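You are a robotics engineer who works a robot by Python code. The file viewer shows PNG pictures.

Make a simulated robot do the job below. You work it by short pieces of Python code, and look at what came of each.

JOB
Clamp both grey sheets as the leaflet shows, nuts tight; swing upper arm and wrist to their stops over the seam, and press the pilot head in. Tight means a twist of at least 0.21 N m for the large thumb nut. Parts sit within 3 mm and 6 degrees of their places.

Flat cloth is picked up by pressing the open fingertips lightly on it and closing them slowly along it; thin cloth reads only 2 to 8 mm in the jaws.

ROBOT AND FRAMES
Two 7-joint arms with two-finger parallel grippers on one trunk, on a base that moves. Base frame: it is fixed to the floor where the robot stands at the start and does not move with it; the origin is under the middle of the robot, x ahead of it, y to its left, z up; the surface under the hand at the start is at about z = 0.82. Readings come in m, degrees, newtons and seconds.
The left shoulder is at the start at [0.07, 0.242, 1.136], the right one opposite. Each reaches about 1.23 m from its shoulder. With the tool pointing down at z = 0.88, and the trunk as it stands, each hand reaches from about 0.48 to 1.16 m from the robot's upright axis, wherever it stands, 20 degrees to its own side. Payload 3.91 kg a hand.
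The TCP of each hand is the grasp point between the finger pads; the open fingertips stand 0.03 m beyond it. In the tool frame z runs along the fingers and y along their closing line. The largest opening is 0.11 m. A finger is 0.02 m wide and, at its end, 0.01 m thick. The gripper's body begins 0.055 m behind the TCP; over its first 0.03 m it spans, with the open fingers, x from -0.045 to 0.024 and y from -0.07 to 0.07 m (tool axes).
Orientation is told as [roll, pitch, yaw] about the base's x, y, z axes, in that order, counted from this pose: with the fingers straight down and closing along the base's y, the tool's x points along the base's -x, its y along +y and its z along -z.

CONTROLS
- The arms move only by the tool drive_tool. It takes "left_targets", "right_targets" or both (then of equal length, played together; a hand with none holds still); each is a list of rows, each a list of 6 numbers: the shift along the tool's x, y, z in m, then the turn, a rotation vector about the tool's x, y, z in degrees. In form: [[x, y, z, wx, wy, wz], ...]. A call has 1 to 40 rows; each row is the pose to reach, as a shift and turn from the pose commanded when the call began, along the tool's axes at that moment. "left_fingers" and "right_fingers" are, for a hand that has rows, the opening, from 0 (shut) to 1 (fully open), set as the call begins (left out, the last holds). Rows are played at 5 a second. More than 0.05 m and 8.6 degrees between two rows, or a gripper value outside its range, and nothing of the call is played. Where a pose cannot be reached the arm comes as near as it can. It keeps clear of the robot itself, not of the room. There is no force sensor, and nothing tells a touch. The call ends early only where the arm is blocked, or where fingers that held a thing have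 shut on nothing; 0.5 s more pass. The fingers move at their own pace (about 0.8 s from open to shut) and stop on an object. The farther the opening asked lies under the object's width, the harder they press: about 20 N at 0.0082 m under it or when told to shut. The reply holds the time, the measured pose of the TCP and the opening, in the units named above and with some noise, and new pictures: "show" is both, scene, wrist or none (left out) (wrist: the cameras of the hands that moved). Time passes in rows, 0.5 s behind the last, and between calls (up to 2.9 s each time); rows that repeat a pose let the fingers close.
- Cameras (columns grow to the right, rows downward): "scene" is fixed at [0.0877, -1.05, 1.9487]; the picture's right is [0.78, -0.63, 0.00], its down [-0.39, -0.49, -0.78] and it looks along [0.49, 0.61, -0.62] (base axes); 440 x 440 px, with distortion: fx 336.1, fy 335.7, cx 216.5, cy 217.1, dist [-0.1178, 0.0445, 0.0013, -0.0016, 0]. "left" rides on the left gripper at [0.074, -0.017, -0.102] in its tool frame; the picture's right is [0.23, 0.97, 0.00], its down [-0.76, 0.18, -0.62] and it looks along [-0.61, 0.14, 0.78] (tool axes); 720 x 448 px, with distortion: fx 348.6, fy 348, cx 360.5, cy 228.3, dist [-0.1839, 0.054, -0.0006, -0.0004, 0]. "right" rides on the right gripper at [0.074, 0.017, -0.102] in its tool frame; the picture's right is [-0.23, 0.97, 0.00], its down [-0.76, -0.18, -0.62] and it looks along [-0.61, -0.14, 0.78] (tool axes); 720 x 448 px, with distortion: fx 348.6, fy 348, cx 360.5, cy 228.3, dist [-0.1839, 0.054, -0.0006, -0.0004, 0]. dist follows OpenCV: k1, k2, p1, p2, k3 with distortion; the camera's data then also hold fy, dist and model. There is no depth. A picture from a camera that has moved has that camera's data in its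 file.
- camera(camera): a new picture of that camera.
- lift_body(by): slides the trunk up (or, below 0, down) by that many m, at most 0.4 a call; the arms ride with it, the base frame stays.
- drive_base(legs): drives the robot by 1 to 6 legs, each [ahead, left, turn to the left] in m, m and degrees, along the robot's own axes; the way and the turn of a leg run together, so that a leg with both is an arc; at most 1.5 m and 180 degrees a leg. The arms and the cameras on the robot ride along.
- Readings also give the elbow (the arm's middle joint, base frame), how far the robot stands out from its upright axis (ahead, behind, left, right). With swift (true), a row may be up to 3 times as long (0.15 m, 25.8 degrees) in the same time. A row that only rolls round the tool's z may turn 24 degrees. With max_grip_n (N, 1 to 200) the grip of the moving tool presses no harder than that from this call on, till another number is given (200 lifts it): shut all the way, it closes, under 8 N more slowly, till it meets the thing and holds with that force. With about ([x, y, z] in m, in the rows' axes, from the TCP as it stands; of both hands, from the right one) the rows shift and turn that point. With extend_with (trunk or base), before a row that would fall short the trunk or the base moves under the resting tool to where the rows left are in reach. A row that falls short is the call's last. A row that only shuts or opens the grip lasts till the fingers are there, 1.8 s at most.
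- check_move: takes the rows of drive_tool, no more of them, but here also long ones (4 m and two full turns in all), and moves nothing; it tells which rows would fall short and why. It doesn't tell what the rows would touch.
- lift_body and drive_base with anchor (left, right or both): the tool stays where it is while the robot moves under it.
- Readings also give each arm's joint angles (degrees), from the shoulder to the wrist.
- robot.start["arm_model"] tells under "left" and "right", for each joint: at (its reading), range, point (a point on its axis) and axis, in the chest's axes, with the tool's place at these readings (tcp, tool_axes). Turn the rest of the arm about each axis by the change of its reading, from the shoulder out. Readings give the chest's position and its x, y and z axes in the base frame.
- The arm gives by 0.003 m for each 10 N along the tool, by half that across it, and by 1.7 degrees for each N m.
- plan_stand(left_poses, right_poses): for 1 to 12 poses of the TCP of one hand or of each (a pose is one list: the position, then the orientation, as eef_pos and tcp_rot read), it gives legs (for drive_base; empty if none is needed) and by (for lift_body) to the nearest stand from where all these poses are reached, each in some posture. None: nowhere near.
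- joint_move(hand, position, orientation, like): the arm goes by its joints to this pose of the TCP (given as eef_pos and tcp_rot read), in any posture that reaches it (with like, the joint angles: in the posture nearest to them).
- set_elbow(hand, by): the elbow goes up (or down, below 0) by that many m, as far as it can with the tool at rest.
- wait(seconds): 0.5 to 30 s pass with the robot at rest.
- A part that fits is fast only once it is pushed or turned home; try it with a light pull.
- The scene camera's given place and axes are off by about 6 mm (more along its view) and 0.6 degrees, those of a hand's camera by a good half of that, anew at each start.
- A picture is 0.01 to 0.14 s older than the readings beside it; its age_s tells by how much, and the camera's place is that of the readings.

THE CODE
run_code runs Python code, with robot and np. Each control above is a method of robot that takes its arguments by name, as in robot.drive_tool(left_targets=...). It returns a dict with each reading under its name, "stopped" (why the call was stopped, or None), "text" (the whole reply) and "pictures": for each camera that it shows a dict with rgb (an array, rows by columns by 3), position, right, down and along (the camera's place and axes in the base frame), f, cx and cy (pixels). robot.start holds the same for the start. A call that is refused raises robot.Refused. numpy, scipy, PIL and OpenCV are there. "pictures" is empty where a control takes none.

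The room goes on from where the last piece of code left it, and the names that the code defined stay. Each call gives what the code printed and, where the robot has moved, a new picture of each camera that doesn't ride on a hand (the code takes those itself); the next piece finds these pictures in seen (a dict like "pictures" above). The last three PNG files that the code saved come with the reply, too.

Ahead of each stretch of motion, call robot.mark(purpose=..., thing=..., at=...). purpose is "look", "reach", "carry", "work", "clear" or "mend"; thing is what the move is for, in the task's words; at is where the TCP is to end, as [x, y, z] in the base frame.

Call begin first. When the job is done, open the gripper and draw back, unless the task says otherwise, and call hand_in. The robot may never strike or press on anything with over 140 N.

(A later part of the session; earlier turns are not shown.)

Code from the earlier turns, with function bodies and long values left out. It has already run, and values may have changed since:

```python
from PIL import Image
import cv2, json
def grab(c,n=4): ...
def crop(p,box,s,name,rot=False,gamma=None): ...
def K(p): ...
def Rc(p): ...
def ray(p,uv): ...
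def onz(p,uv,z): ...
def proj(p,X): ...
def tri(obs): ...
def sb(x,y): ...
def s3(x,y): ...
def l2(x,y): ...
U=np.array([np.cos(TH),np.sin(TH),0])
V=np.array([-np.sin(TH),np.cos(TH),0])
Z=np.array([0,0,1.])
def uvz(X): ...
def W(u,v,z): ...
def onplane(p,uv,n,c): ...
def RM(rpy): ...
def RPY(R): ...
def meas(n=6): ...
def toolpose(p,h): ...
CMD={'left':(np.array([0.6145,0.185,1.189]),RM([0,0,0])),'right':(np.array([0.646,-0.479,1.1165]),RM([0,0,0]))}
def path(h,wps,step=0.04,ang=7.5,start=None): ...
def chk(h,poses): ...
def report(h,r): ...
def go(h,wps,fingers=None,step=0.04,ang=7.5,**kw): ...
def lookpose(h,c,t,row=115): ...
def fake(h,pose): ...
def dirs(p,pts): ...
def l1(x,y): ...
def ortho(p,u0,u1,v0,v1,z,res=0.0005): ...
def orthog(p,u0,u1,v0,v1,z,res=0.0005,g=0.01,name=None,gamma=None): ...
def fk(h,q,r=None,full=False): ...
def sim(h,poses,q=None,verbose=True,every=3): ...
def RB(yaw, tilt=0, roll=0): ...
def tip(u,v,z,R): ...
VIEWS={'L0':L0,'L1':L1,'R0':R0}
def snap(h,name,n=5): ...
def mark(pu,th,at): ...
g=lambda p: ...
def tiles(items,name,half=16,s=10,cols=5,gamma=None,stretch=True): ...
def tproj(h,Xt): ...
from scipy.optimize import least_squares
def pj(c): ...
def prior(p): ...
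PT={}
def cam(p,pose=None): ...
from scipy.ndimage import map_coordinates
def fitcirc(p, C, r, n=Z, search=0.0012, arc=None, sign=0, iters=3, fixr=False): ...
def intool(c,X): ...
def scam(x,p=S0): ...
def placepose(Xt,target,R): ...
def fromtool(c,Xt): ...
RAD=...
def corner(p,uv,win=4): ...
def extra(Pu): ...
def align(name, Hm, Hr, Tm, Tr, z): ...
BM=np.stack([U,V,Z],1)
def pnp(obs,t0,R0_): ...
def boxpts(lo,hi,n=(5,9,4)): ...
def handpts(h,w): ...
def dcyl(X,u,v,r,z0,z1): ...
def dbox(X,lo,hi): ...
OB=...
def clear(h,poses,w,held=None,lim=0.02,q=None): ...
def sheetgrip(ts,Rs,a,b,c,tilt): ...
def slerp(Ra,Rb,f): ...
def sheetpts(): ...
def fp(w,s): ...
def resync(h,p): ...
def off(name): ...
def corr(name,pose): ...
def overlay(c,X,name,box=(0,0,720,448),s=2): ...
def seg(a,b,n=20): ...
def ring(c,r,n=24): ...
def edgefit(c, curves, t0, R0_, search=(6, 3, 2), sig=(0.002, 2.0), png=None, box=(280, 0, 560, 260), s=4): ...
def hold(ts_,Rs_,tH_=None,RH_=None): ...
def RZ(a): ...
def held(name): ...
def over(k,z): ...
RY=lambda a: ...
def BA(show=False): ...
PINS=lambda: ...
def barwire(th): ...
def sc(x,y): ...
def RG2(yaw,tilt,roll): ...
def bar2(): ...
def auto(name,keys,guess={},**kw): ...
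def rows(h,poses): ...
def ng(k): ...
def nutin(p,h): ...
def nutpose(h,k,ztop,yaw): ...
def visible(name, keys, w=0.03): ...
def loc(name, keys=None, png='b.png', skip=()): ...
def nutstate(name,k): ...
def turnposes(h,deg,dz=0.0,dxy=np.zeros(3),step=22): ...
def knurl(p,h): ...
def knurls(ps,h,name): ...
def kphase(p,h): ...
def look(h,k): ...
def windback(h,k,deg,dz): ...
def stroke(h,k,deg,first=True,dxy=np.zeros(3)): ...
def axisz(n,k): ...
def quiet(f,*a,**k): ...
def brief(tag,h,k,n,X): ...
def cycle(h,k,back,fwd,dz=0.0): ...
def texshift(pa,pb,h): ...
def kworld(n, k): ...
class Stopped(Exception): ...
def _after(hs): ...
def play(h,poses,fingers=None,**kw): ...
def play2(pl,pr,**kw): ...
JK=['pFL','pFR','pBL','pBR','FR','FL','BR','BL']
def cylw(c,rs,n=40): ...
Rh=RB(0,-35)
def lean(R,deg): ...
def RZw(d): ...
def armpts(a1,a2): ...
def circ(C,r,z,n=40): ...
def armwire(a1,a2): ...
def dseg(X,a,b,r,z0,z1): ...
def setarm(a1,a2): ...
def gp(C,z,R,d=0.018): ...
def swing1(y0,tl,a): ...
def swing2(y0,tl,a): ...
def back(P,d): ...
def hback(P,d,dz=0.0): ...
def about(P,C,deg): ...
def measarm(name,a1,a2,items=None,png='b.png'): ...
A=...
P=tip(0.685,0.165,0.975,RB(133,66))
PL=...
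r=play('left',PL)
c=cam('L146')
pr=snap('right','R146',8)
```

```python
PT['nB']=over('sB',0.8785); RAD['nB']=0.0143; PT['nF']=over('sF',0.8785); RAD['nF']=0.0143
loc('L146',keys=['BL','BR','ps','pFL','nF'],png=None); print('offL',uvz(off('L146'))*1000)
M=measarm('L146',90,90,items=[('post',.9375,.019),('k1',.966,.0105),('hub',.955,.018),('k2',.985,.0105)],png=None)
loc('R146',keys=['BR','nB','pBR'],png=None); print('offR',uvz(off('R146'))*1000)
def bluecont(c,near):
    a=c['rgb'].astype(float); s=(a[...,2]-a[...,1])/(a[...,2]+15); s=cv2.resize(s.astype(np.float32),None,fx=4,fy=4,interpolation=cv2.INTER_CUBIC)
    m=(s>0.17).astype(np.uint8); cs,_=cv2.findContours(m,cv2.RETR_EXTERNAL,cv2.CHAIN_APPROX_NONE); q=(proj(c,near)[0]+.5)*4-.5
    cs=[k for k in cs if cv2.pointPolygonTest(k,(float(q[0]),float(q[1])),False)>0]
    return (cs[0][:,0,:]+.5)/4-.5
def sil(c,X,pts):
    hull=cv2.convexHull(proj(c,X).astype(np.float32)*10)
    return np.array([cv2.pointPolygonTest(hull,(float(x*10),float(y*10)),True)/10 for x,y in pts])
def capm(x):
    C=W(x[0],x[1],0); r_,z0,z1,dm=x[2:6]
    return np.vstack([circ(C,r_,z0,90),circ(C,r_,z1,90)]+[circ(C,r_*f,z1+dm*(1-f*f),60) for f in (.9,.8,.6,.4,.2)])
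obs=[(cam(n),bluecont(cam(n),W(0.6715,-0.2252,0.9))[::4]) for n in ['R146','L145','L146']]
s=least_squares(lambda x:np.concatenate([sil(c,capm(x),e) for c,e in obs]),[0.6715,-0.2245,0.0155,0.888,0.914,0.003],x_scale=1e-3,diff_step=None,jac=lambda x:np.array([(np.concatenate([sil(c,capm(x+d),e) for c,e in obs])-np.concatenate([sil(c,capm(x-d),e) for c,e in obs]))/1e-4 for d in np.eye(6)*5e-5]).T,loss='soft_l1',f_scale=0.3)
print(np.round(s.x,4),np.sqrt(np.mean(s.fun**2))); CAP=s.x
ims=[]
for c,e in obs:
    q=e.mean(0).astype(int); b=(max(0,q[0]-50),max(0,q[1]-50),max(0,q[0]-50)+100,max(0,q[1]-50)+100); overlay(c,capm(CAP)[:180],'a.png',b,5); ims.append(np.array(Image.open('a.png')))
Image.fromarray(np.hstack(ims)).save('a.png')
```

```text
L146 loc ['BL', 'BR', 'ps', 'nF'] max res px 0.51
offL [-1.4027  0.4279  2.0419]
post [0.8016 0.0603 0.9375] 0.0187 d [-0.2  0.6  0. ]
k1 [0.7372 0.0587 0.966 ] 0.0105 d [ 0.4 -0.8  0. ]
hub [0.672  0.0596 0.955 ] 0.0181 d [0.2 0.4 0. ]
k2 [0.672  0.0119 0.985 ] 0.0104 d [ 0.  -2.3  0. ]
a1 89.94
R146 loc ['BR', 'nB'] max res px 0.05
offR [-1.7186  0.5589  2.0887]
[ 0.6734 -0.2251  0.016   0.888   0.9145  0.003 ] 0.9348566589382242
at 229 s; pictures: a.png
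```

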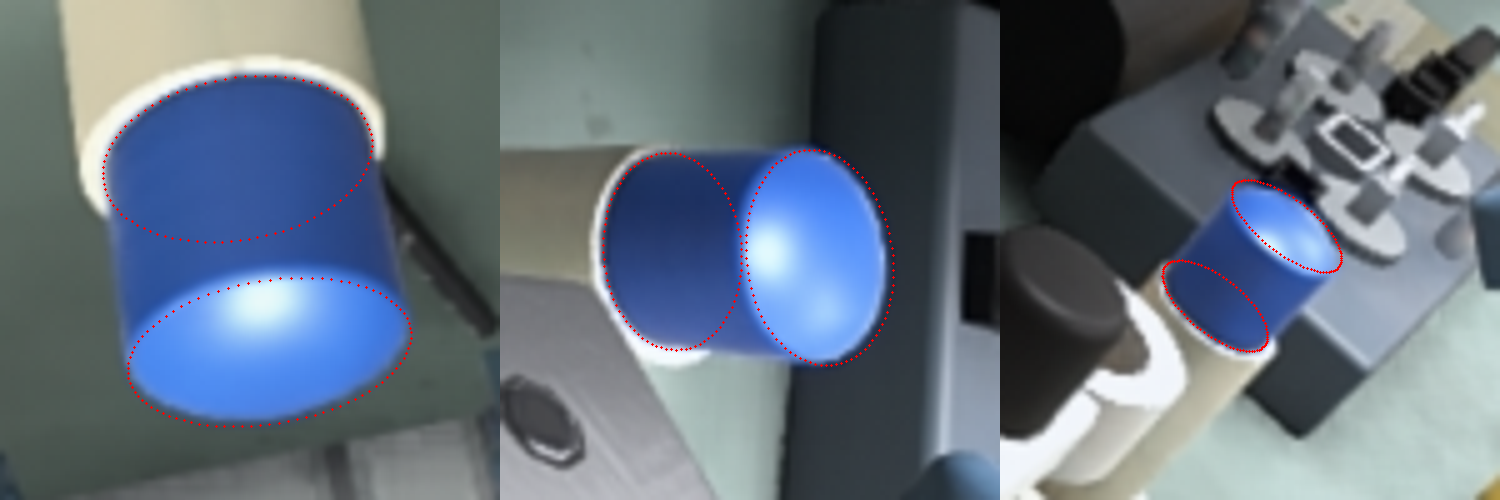

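```python
GH=corr('R146',tip(0.6732+0.0040,-0.2250,0.8985,Rh))
PH=path('right',[(CMD['right'][0]*0.25+GH[0]*0.75,GH[1],0.016),(*GH,0.008)])
clear('right',PH,0.048,lim=0.03)
mark('reach','pilot head',GH[0])
r=play('right',PH,fingers=0.44)
pr=snap('right','R147'); crop(pr,(0,0,720,448),2,'a.png',rot=True)
pl=snap('left','L147'); crop(pl,(500,0,720,160),5,'b.png')
```

```text
clear: fing-head 6@2 | n 5 q [ 82.  43. -89. 125.  49. -77.  73.] elbow [ 0.337 -0.677  1.088]
t 230.2 stopped None uvz [ 0.6608 -0.2248  0.9227] rot [-0.1, -34.9, 13.5] err mm [-0.9  0.7  1.7] deg [-0.14  0.03  0.3 ] w 0.0483 q [82.6, 43.2, -89.1, 126.4, 49.5, -78.4, 73.3] elbow [ 0.3398 -0.6816  1.0885] chest z 1.1406
R147 cam-derived minus cmd mm [-0.7  1.9  1.3] [-0.07 -0.13  0.11]
L147 cam-derived minus cmd mm [0.8 0.  2.4] [ 0.12  0.34 -0.03]
at 230 s; pictures: scene, a.png, b.png
```

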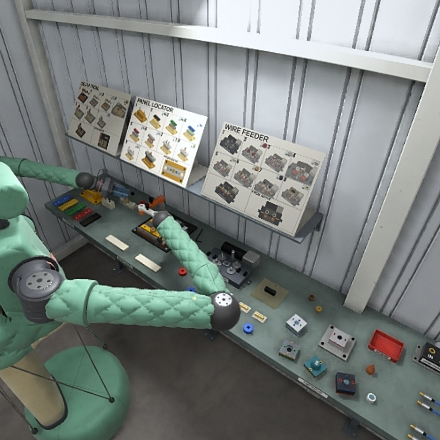

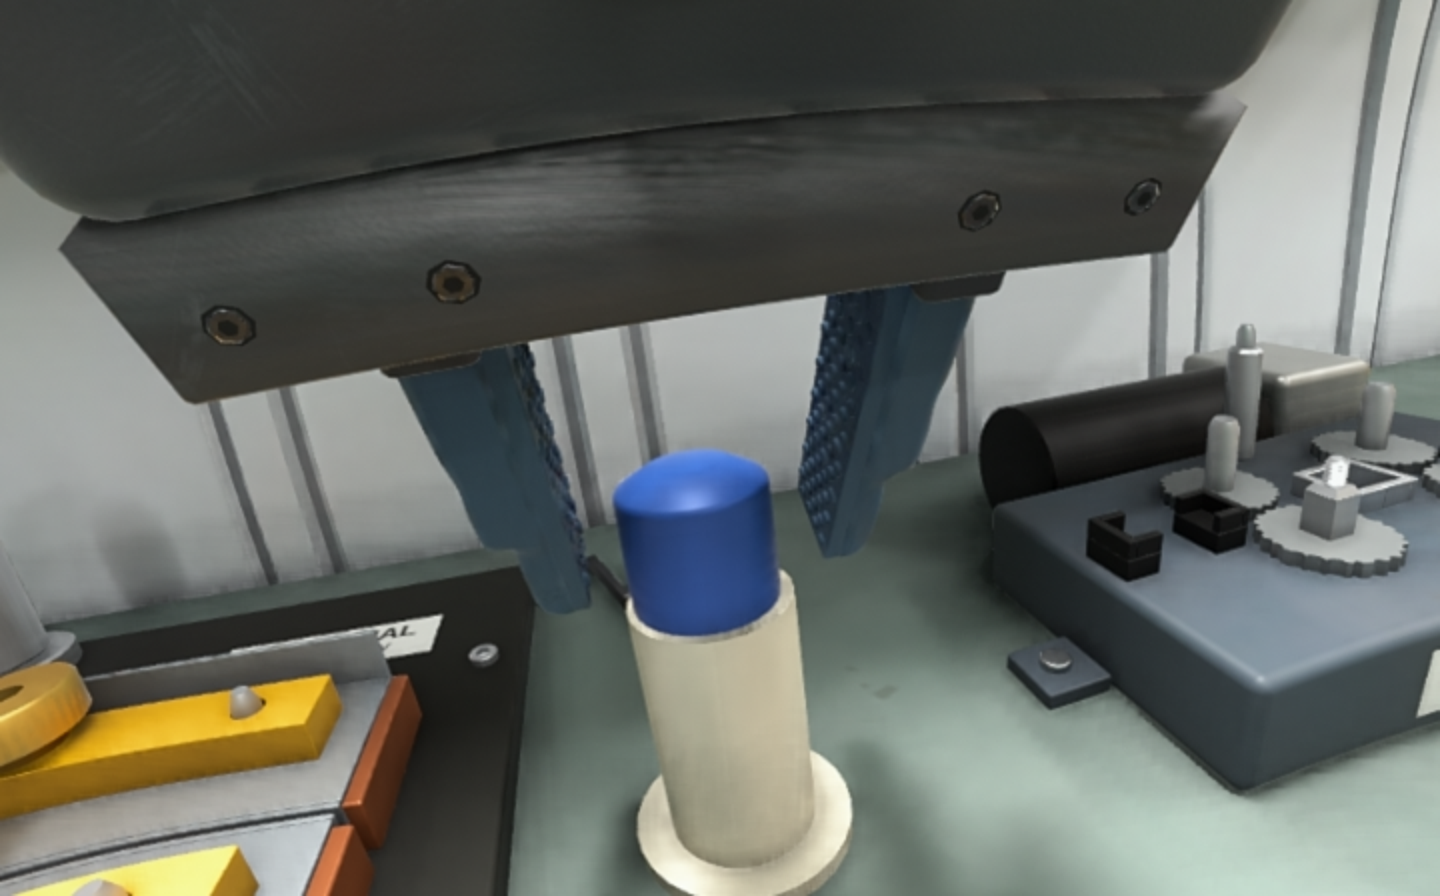

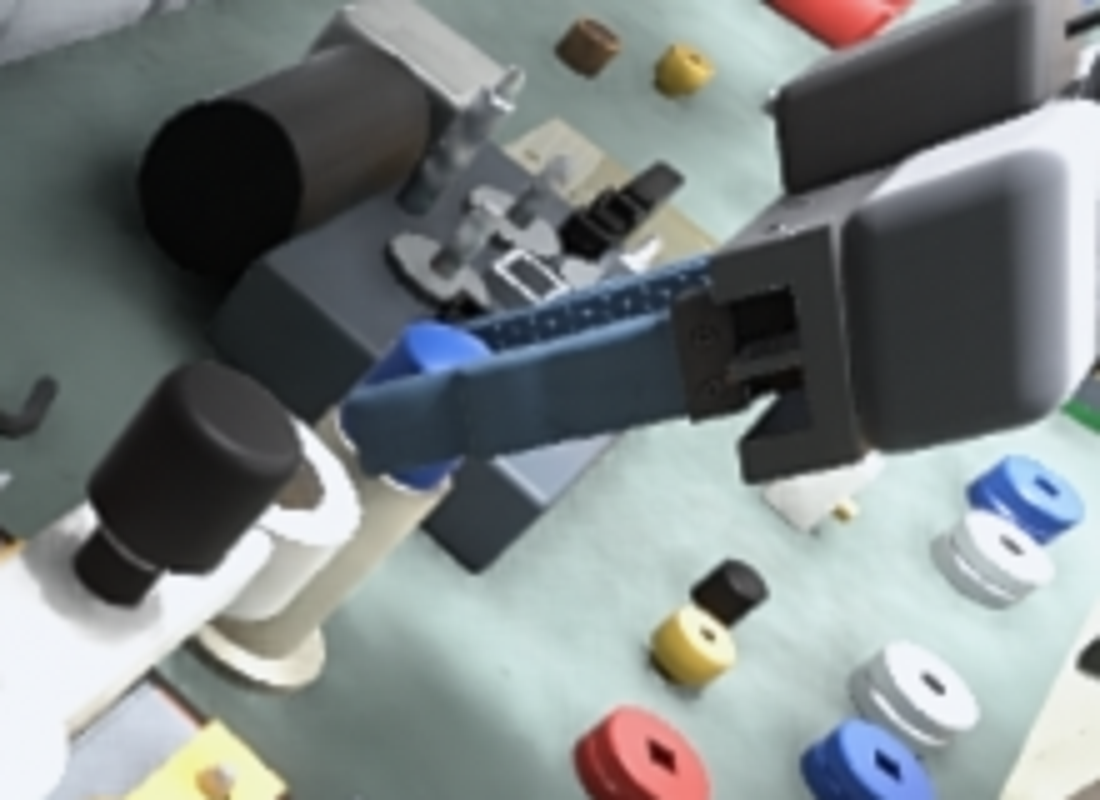

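```python
r=play('right',[CMD['right']],fingers=0,max_grip_n=200)
assert 0.028<r['right_width']<0.034
pr=snap('right','R148'); crop(pr,(240,0,500,280),3,'c.png',rot=True)
RING=W(0.6726,-0.0405,0.955)
p,R=CMD['right']; d=RING-W(0.6732,-0.2250,0.888)
top=p+d+Z*0.078
PC=path('right',[(p+Z*0.008,R),(p+Z*0.022,R),(p+Z*0.08,R,0.02),(p+Z*0.11+V*0.015,R),(p+Z*0.132+V*0.045,R),(p+Z*0.143+V*0.085,R),(top-V*0.015,R,0.035),(top,R)],0.045)
held=((np.vstack([circ(W(0.6732,-0.225,0),.011,z_,12) for z_ in np.linspace(.822,.888,8)]))-(p+off('R146')))@R
hd=OB.pop('head'); OB['stand']=(dcyl,(0.673,-0.226,0.019,0.82,0.888))
clear('right',PC[4:],0.032,held=held,lim=0.035); r=chk('right',PC); assert 'every row is in reach' in r['text']
mark('carry','pilot head',p+d)
r=play('right',PC)
pr=snap('right','R149',8); crop(pr,(0,0,720,448),2,'a.png',rot=True)
pl=snap('left','L149',8); crop(pl,(500,0,720,160),5,'b.png')
```

```text
t 231.2 stopped None uvz [ 0.6609 -0.2255  0.9226] rot [0.0, -35.2, 13.2] err mm [-0.8  0.1  1.6] deg [ 0.01 -0.25  0.05] w 0.031 q [82.5, 43.3, -89.0, 126.6, 49.3, -78.2, 73.5] elbow [ 0.3367 -0.684   1.0872] chest z 1.1405
R148 cam-derived minus cmd mm [-0.9  0.6  0.5] [ 0.08 -0.27  0.09]
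clear: held-ring 9@6, held-link2 10@6, held-stand 12@0, body-shelf 22@7, body-leaf 33@7, held-knob2 34@7 | n 8 q [ 93.  22. -84. 120.  61. -91.  83.] elbow [ 0.472 -0.533  1.175]
every row is in reach
t 234.1 stopped None uvz [ 0.6611 -0.0395  1.0665] rot [0.0, -35.2, 13.2] err mm [0.  1.5 0.5] deg [ 0.01 -0.25  0.05] w 0.031 q [93.0, 22.3, -82.9, 121.4, 61.1, -92.2, 83.8] elbow [ 0.4709 -0.5374  1.1726] chest z 1.1416
R149 cam-derived minus cmd mm [-0.4  0.4  0.6] [ 0.02 -0.25  0.11]
L149 cam-derived minus cmd mm [ 0.5 -0.1  2.6] [ 0.12  0.34 -0.04]
at 234 s; pictures: scene, c.png, a.png, b.png
```

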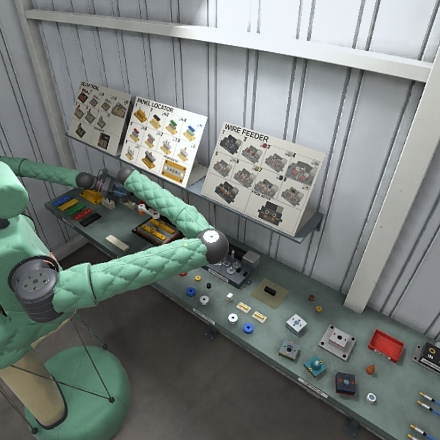

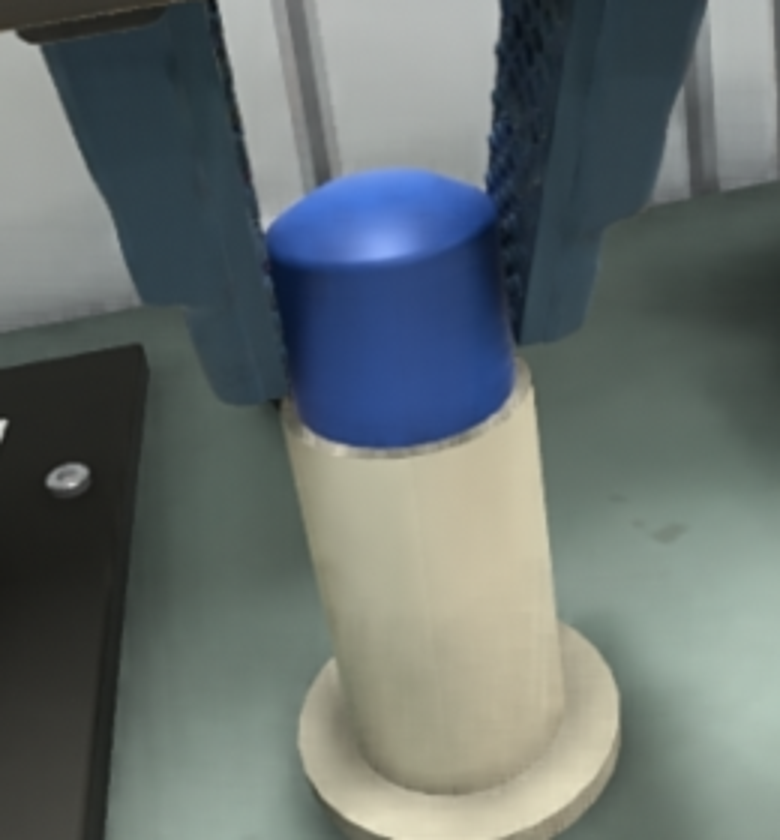

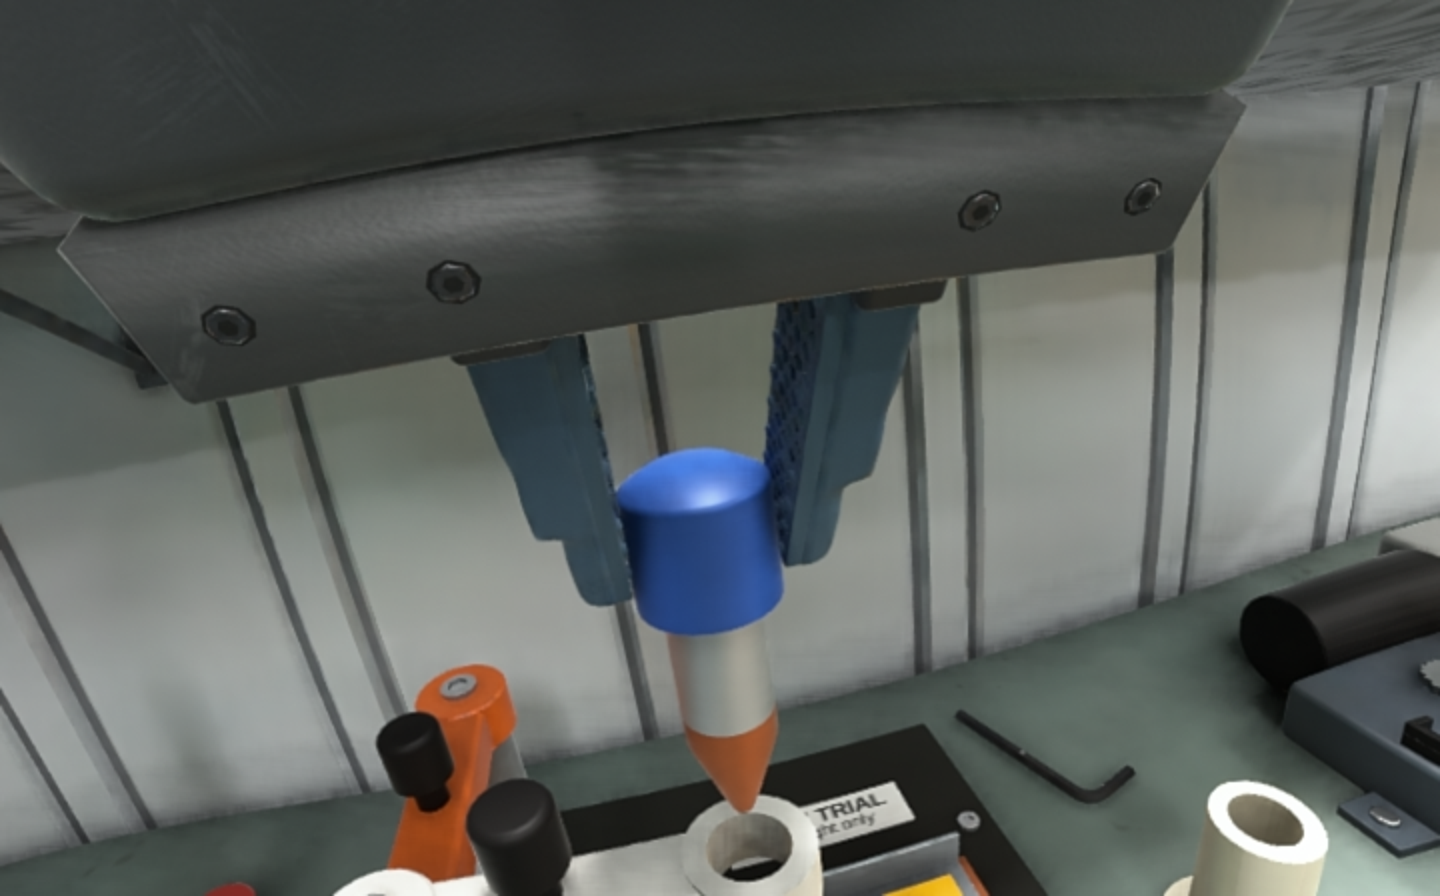

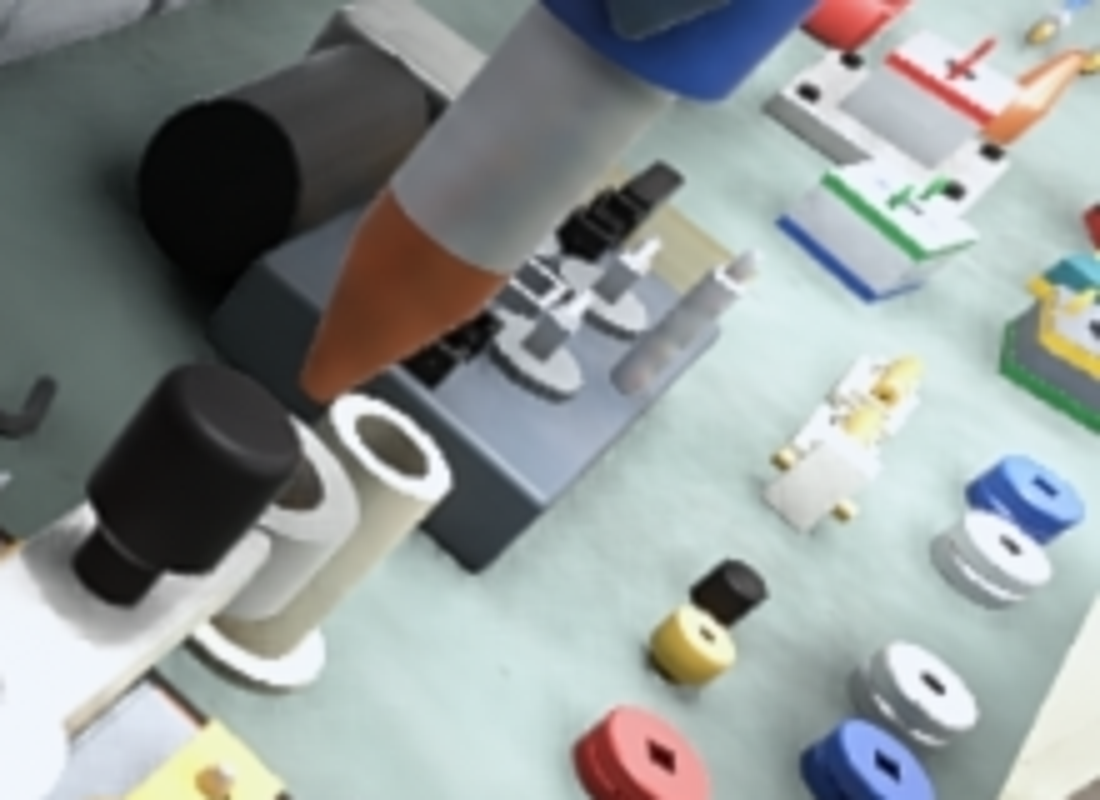

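```python
PT['hb']=armpts(90.05,90)['hub']+Z*0.955+V*0.0003+U*0.0002; RAD['hb']=0.018
PT['k1']=W(0.7371,0.0597,0.9665); RAD['k1']=0.0105
loc('L149',keys=['BL','BR','ps','nF','hb'],png=None); print('offL',uvz(off('L149'))*1000)
loc('R149',keys=['BR','ps'],png=None); print('offR',uvz(off('R149'))*1000)
M=measarm('R149',90,90,items=[('post',.9375,.019),('k1',.9665,.0105),('k2',.9845,.0105),('ring',.955,.018),('ring',.955,.0113)],png=None)
def edges(c,X,sr):
    img=cv2.GaussianBlur(c['rgb'].astype(np.float32),(0,0),0.6)
    px=proj(c,X); tg=np.gradient(px,axis=0); n=np.stack([-tg[:,1],tg[:,0]],1); n/=np.linalg.norm(n,axis=1)[:,None]; d=np.arange(-sr,sr+.01,.1); Q=[];ok=[]
    for p_,n_ in zip(px,n):
        q=p_+d[:,None]*n_
        if q.min()<0.5 or q[:,0].max()>718 or q[:,1].max()>446: Q.append(p_);ok.append(0);continue
        pr_=np.stack([map_coordinates(img[:,:,k],[q[:,1],q[:,0]],order=1) for k in range(3)],1)
        g_=np.linalg.norm(np.gradient(cv2.GaussianBlur(pr_,(1,15),4,borderType=cv2.BORDER_REPLICATE),axis=0),axis=1); i=g_.argmax()
        Q.append(q[i]); ok.append(2<i<len(d)-3 and g_[i]>0.6)
    return np.array(Q),n*np.array(ok)[:,None]
def headcurves(c,x):
    C=W(*x[:3]); ax=Z+x[3]*U+x[4]*V; ax=ax/np.linalg.norm(ax); rs,L1,rc,Hc,ra,rb=x[5:11]
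    d=c['position']-C; d=d-ax*(d@ax); D=np.linalg.norm(d); a=d/D; b=np.cross(ax,a); out=[]
    pt=lambda z,r,t:C+np.outer(z,ax)+np.outer(r*np.cos(t),a)+np.outer(r*np.sin(t),b)
    o=np.ones(16)
    for s_ in (1,-1):
        out.append(pt(np.linspace(-0.008,-L1,16),rs*o,s_*np.arccos(rs/D)*o))
        zz=np.linspace(-0.037,-0.052,16); rr=np.linspace(ra,rb,16); k=(ra-rb)/0.015; h=(c['position']-C)@ax-zz
        out.append(pt(zz,rr,s_*np.arccos((rr+k*h)/D)))
    t=np.linspace(-1.2,1.2,16)
    out+= [pt(-L1*o,rs*o,t),pt(0*o,rc*o,t),pt(Hc*o,rc*o,t)]
    return out
def fithead(names,x,free,png='a.png',use=None):
    cs=[cam(n) for n in names]; x=np.array(x,float); use=use or range(7)
    for sr in (7,4,2.5,2):
        E_=[[edges(c,headcurves(c,x)[i],sr) for i in use] for c in cs]
        def f(y):
            z=x.copy(); z[free]=y
            return np.concatenate([((proj(c,hc[i])-Q)*N).sum(1) for c,e in zip(cs,E_) for hc in [headcurves(c,z)] for i,(Q,N) in zip(use,e)])
        s=least_squares(f,x[free],x_scale=1e-3,loss='soft_l1',f_scale=0.3); x[free]=s.x
    print('head',np.round(x,4),'tilt deg',np.round(np.degrees(x[3:5]),2),'rms',round(np.sqrt(np.mean(s.fun[s.fun!=0]**2)),2))
    ims=[]
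    for c in cs:
        q=proj(c,W(*x[:3])-Z*0.02)[0].astype(int); b=(max(0,q[0]-80),max(0,q[1]-110)); b=(*b,b[0]+160,b[1]+220); overlay(c,np.vstack([headcurves(c,x)[i] for i in use]+[circ(RING,.018,.955),circ(RING,.0113,.955)]),png,b,4); ims.append(np.array(Image.open(png)))
    Image.fromarray(np.hstack(ims)).save(png); return x
XH=fithead(['R149','L149'],[0.673,-0.04,1.032,0,0,0.011,0.03,0.0157,0.025,0.0092,0.004],[0,1,2,3,4,5,6,8,9,10])
```

```text
L149 loc ['BL', 'BR', 'ps', 'nF', 'hb'] max res px 0.54
offL [-1.9714  0.1659  2.3535]
R149 loc ['BR', 'ps'] max res px 0.15
offR [-0.3658  0.623   0.5399]
post [0.8017 0.0595 0.9375] 0.0185 d [-0.1 -0.2  0. ]
k1 [0.7373 0.0601 0.9665] 0.0105 d [0.5 0.6 0. ]
k2 [0.6737 0.0156 0.9845] 0.0105 d [1.7 1.4 0. ]
ring [ 0.6733 -0.04    0.955 ] 0.0182 d [1.1 0.8 0. ]
ring [ 0.6734 -0.04    0.955 ] 0.0114 d [1.2 0.8 0. ]
code109:24: RuntimeWarning: invalid value encountered in arccos
  out.append(pt(zz,rr,s_*np.arccos((rr+k*h)/D)))
head [ 0.6733 -0.0404  1.0319  0.0117 -0.0025  0.0108  0.0297  0.0157  0.0263
  0.0109  0.0061] tilt deg [ 0.67 -0.15] rms 0.54
at 234 s; pictures: a.png
```

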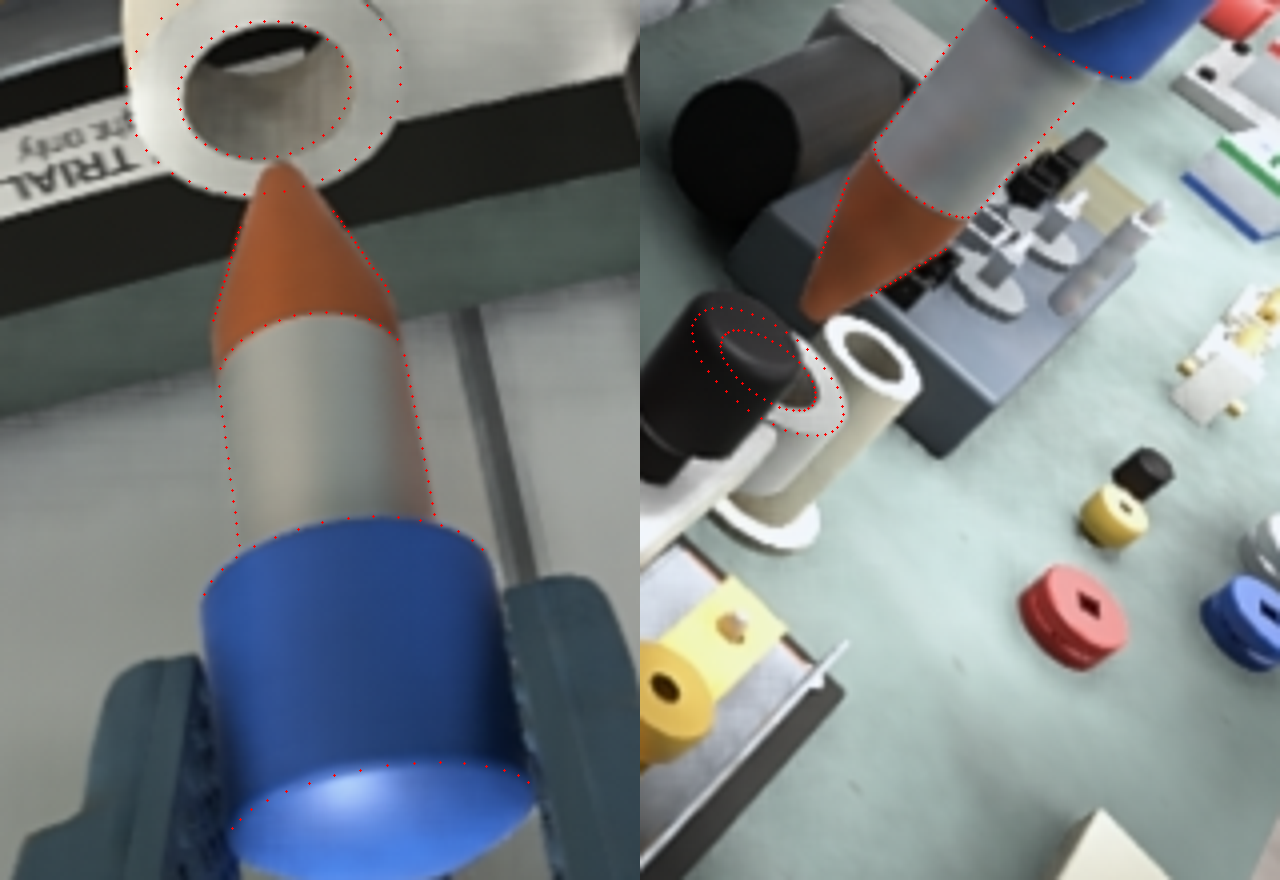

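```python
p,R=CMD['right']
r=play('right',[(p-Z*d_,R) for d_ in (0.008,0.019,0.029,0.036,0.040)])
pr=snap('right','R150',6); pl=snap('left','L150',6)
loc('L150',keys=['BL','BR','ps','nF','hb'],png=None); loc('R150',keys=['BR','ps'],png=None); print('offR',uvz(off('R150'))*1000)
x=XH.copy(); x[2]-=0.039
X2=fithead(['R150','L150'],x,[0,1,2,3,4],use=[0,2,4,5,6])
M=measarm('R150',90,90,items=[('k1',.9665,.0105),('k2',.9845,.0105),('ring',.955,.018)],png=None)
crop(pr,(0,0,720,448),2,'b.png',rot=True)
```

```text
t 235.5 stopped None uvz [ 0.6607 -0.04    1.0259] rot [-0.2, -35.0, 13.4] err mm [-0.4  1.  -0.1] deg [-0.2  -0.09  0.14] w 0.031 q [91.0, 22.1, -85.6, 121.8, 57.8, -91.0, 84.9] elbow [ 0.4741 -0.5329  1.1548] chest z 1.142
R150 cam-derived minus cmd mm [-3.1  2.4  1.2] [-0.29 -0.29 -0.02]
L150 cam-derived minus cmd mm [0.6 0.  2.6] [ 0.12  0.32 -0.04]
L150 loc ['BL', 'BR', 'ps', 'nF', 'hb'] max res px 0.42
R150 loc ['BR', 'ps'] max res px 0.12
offR [-0.213   0.99   -0.4274]
head [ 0.6718 -0.0402  0.9922 -0.0075  0.0047  0.0108  0.0297  0.0157  0.0263
  0.0109  0.0061] tilt deg [-0.43  0.27] rms 0.65
k1 [0.7355 0.0584 0.9665] 0.0096 d [-1.3 -1.1  0. ]
k2 [0.6714 0.0144 0.9845] 0.0109 d [-0.6  0.2  0. ]
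ring [ 0.6722 -0.0407  0.955 ] 0.0179 d [0.  0.1 0. ]
at 235 s; pictures: scene, a.png, b.png
```

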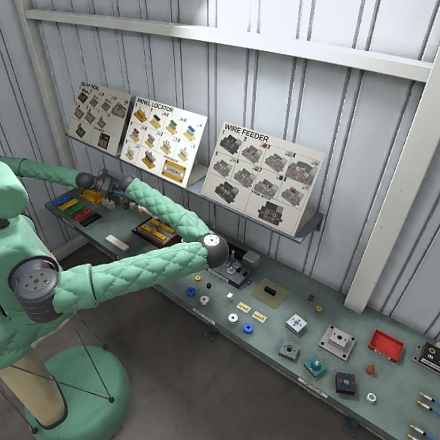

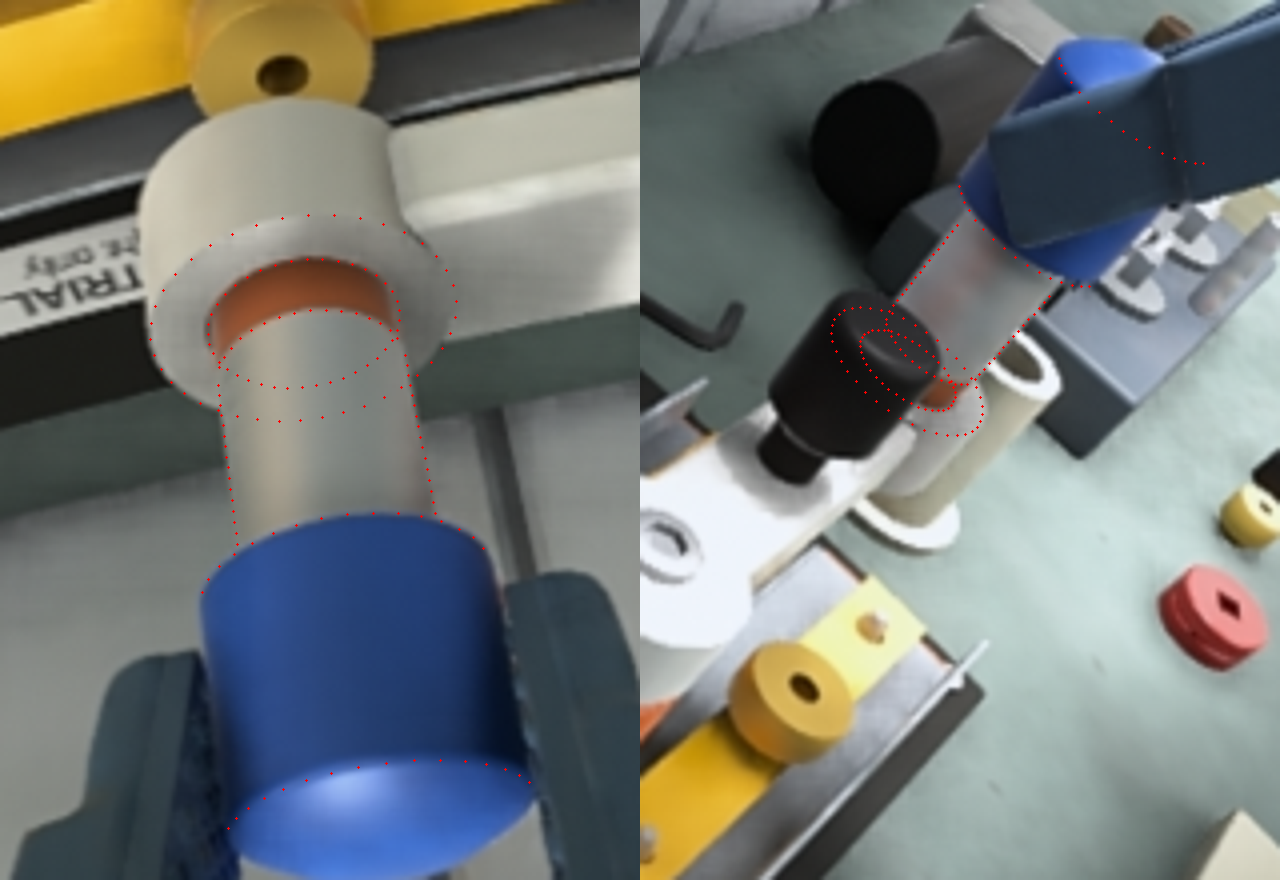

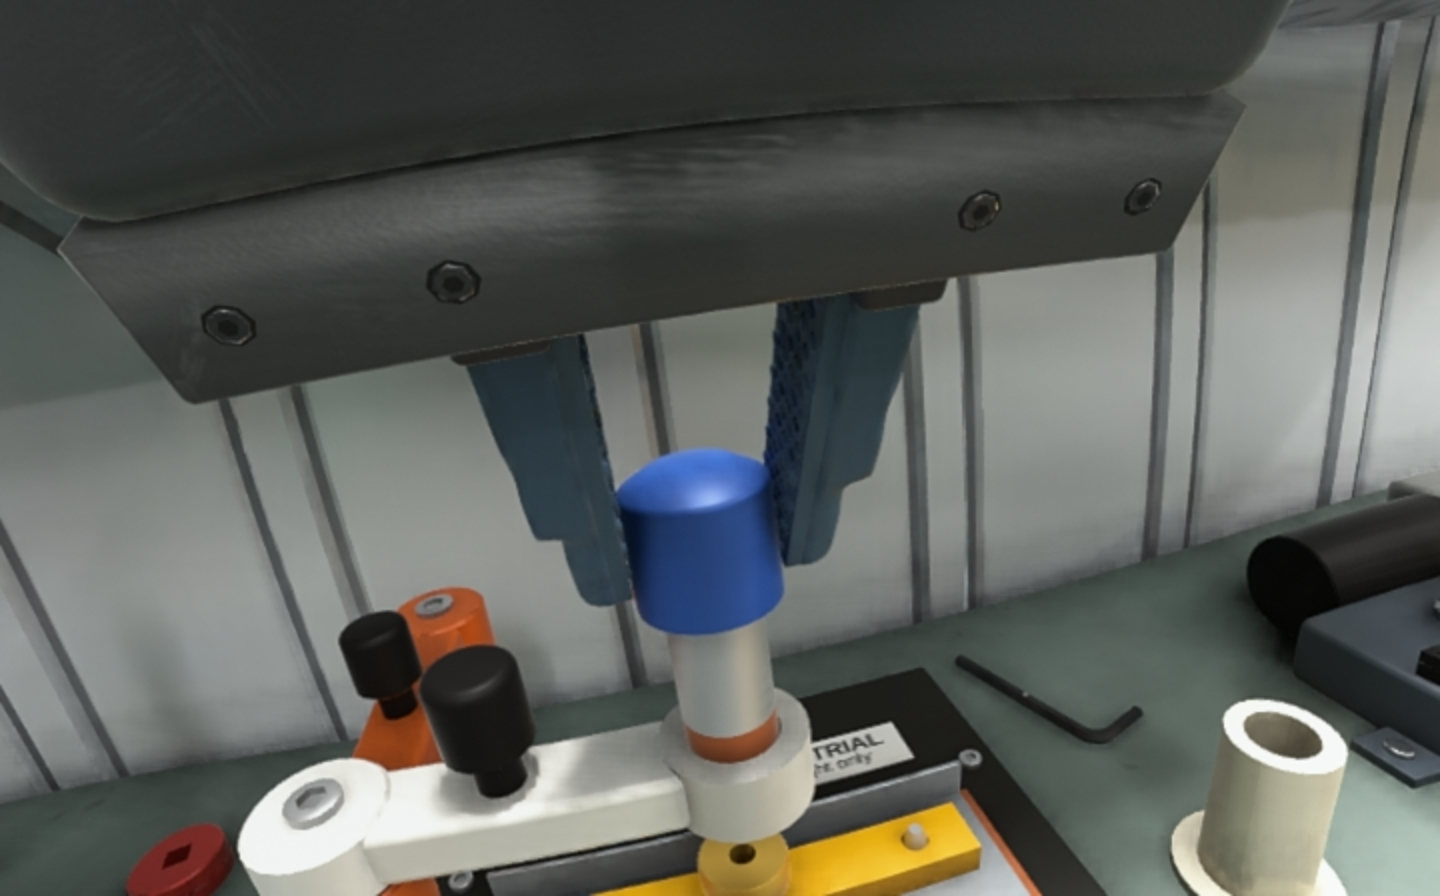

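```python
p,R=CMD['right']; P0=p.copy()
seq=[(0.005,0.0003),(0.012,0.0006),(0.019,0.0007),(0.026,0.0007),(0.031,0.0008),(0.035,0.001),(0.038,0.0013),(0.0405,0.0017),(0.0425,0.002)]
mark('work','pilot head',p-Z*0.0372)
r=play('right',[(p-Z*d_+U*u_,R) for d_,u_ in seq])
pr=snap('right','R151',6); pl=snap('left','L151',6)
crop(pr,(240,20,560,260),4,'a.png',rot=True); crop(pl,(440,0,680,200),5,'b.png')
```

```text
t 237.5 stopped None uvz [ 0.6601 -0.0401  0.9908] rot [-0.2, -35.0, 13.3] err mm [-3.   1.   7.3] deg [-0.2  -0.09  0.04] w 0.031 q [88.6, 22.2, -88.0, 121.8, 54.3, -89.6, 85.8] elbow [ 0.4706 -0.5375  1.1298] chest z 1.1439
R151 cam-derived minus cmd mm [-3.4  2.4  7. ] [-0.22 -0.26 -0.12]
L151 cam-derived minus cmd mm [-2.6  0.4  2.2] [ 0.12  0.32 -0.02]
at 238 s; pictures: scene, a.png, b.png
```

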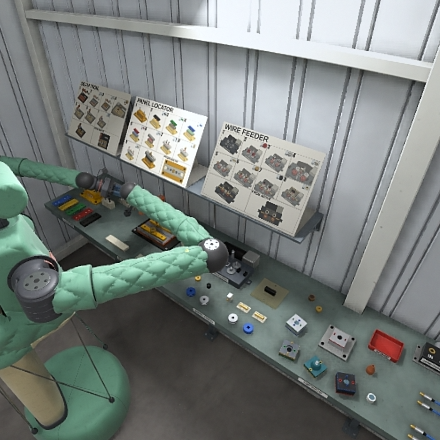

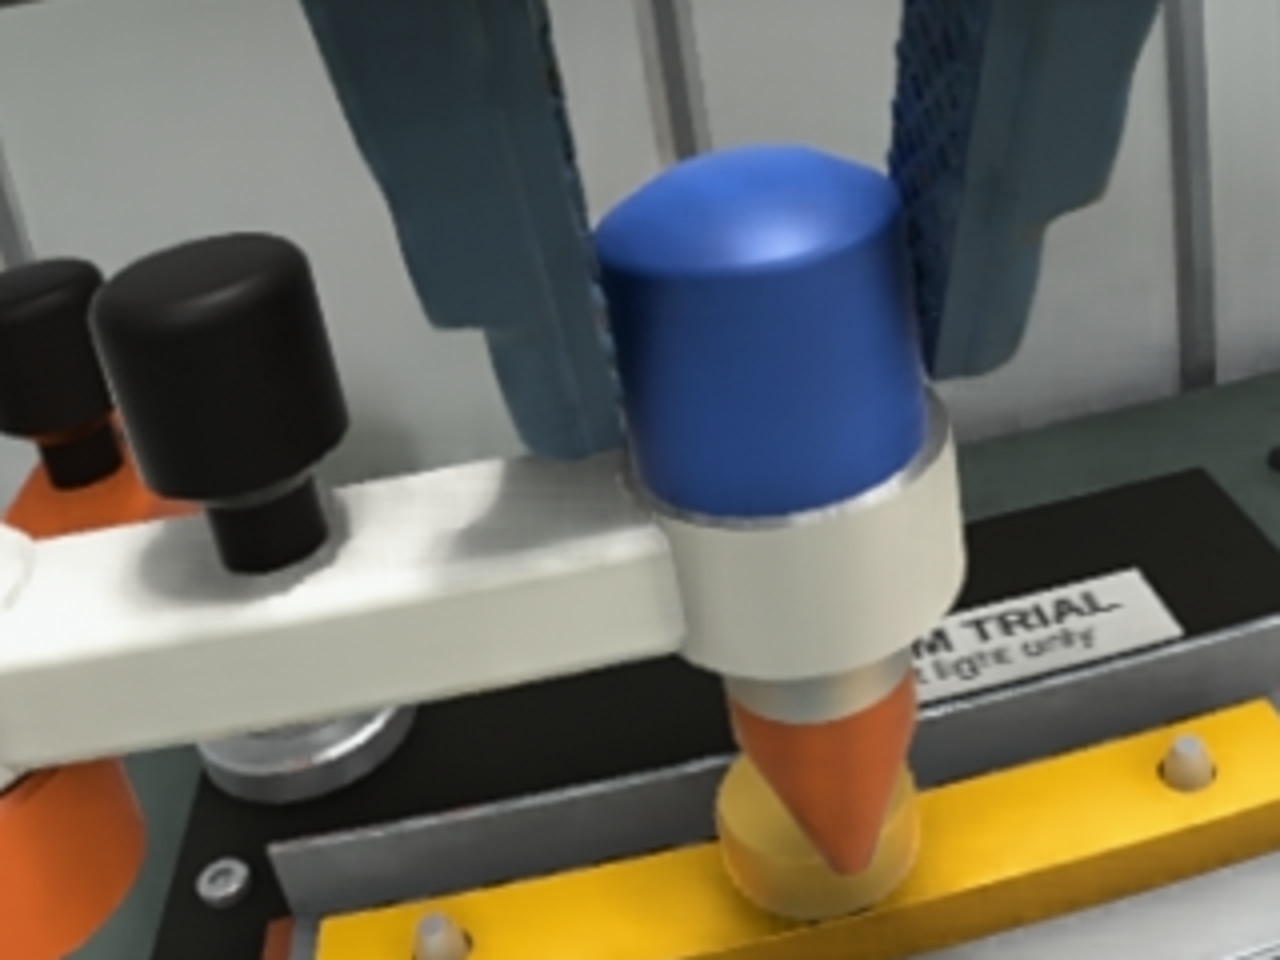

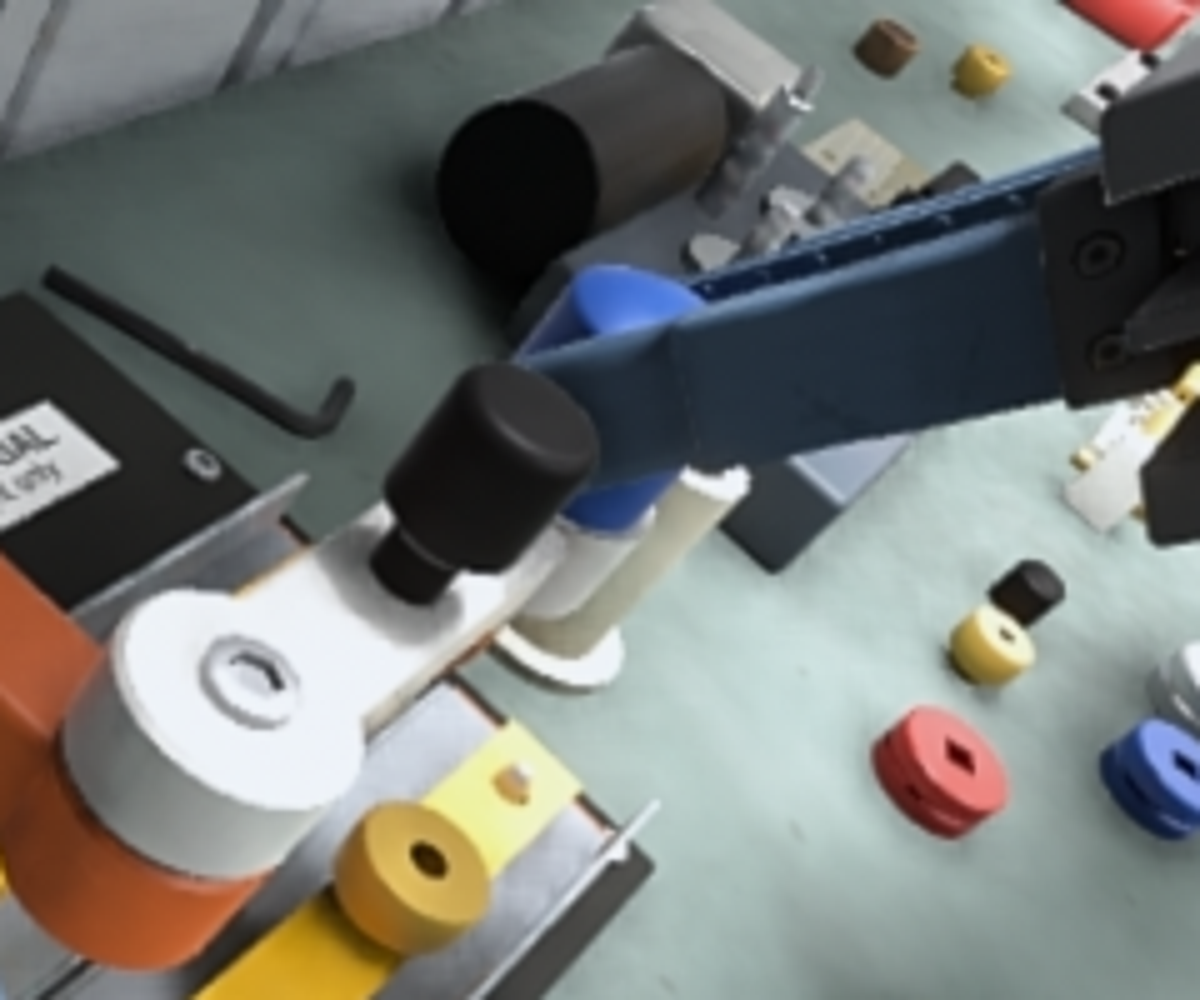

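```python
def headring(name,x0,png='a.png',zr=0.955):
    # cap bottom, shank/cone border and ring arcs in one right-hand view, all on one upright axis
    c=cam(name)
    def curves(y):
        C=W(y[0],y[1],0); d=c['position']-C; d[2]=0; D=np.linalg.norm(d); a=d/D; b=np.cross(Z,a); o=np.ones(16)
        pt=lambda z,r,t:C+np.outer(z,Z)+np.outer(r*np.cos(t),a)+np.outer(r*np.sin(t),b)
        t=np.linspace(-.6,.9,16); tt=np.linspace(-1.1,1.1,16)
        return [pt(y[2]*o,.0157*o,t),pt((y[2]+.0263)*o,.0157*o,tt),pt((y[2]-.0297)*o,.0108*o,tt),pt(y[3]*o,.018*o,t),pt(y[4]*o,.018*o,t),pt(np.linspace(y[3]-.002,y[4]+.002,16),.018*o,np.arccos(.018/D)*o)]
    y=np.array([x0[0],x0[1],x0[2],zr,zr-0.018])
    for sr,use in ((6,[1,2,4,5]),(3,[1,2,4,5]),(1.6,range(6)),(1.3,range(6))):
        E_={i:edges(c,curves(y)[i],sr) for i in use}
        s=least_squares(lambda y:np.r_[np.concatenate([((proj(c,curves(y)[i])-Q)*N).sum(1) for i,(Q,N) in E_.items()]),(y[0]-x0[0])/0.0005,(y[3]-y[4]-HR)/(0.0001 if sr>2 else 0.002)],y,x_scale=1e-3,loss='soft_l1',f_scale=0.3); y=s.x
    print(name,'axis',np.round(y[:2],4),'cap bottom',round(y[2],4),'ring top',round(y[3],4),'ring bottom',round(y[4],4),'gap mm',round((y[2]-y[3])*1000,2),'cap-ringbottom',round((y[2]-y[4])*1000,2))
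    overlay(c,np.vstack(curves(y)),png,(290,40,440,230),6); Image.open(png).rotate(180).save(png); return y
HR=0.020
loc('R151',keys=['BL','BR','pBR','pBL'],png=None); print('offR',uvz(off('R151'))*1000)
Y1=headring('R151',[0.6724,-0.0403,0.9555])
def shift(n0,n1,box):
    g=lambda n:cv2.cvtColor(VIEWS[n]['rgb'],cv2.COLOR_RGB2GRAY).astype(np.float32)
    a=g(n0)[box[1]:box[3],box[0]:box[2]]; w_=np.array([[1,0,box[0]],[0,1,box[1]]],np.float32)
    cc,w_=cv2.findTransformECC(a,g(n1),w_,cv2.MOTION_TRANSLATION,(3,100,1e-6),None,1); return np.round(w_[:,2]-box[:2],2)
LB={'post':(335,30,372,55),'knob1':(400,50,442,95),'hub':(470,118,520,165),'k2stem':(512,98,542,122),'nutF':(515,160,540,190),'BL':(343,156,364,177)}
for k,b in LB.items(): print(k,shift('L149','L151',b))
```

```text
R151 loc ['BL', 'BR', 'pBR', 'pBL'] max res px 0.12
offR [-2.4509  1.0186  6.1017]
R151 axis [ 0.6717 -0.0404] cap bottom 0.956 ring top 0.9578 ring bottom 0.9383 gap mm -1.77 cap-ringbottom 17.77
post [-0.52  0.24]
knob1 [-0.41  0.1 ]
hub [-0.56 -0.13]
k2stem [-0.76 -0.24]
nutF [-0.42  0.03]
BL [-0.36  0.1 ]
at 238 s; pictures: a.png
```

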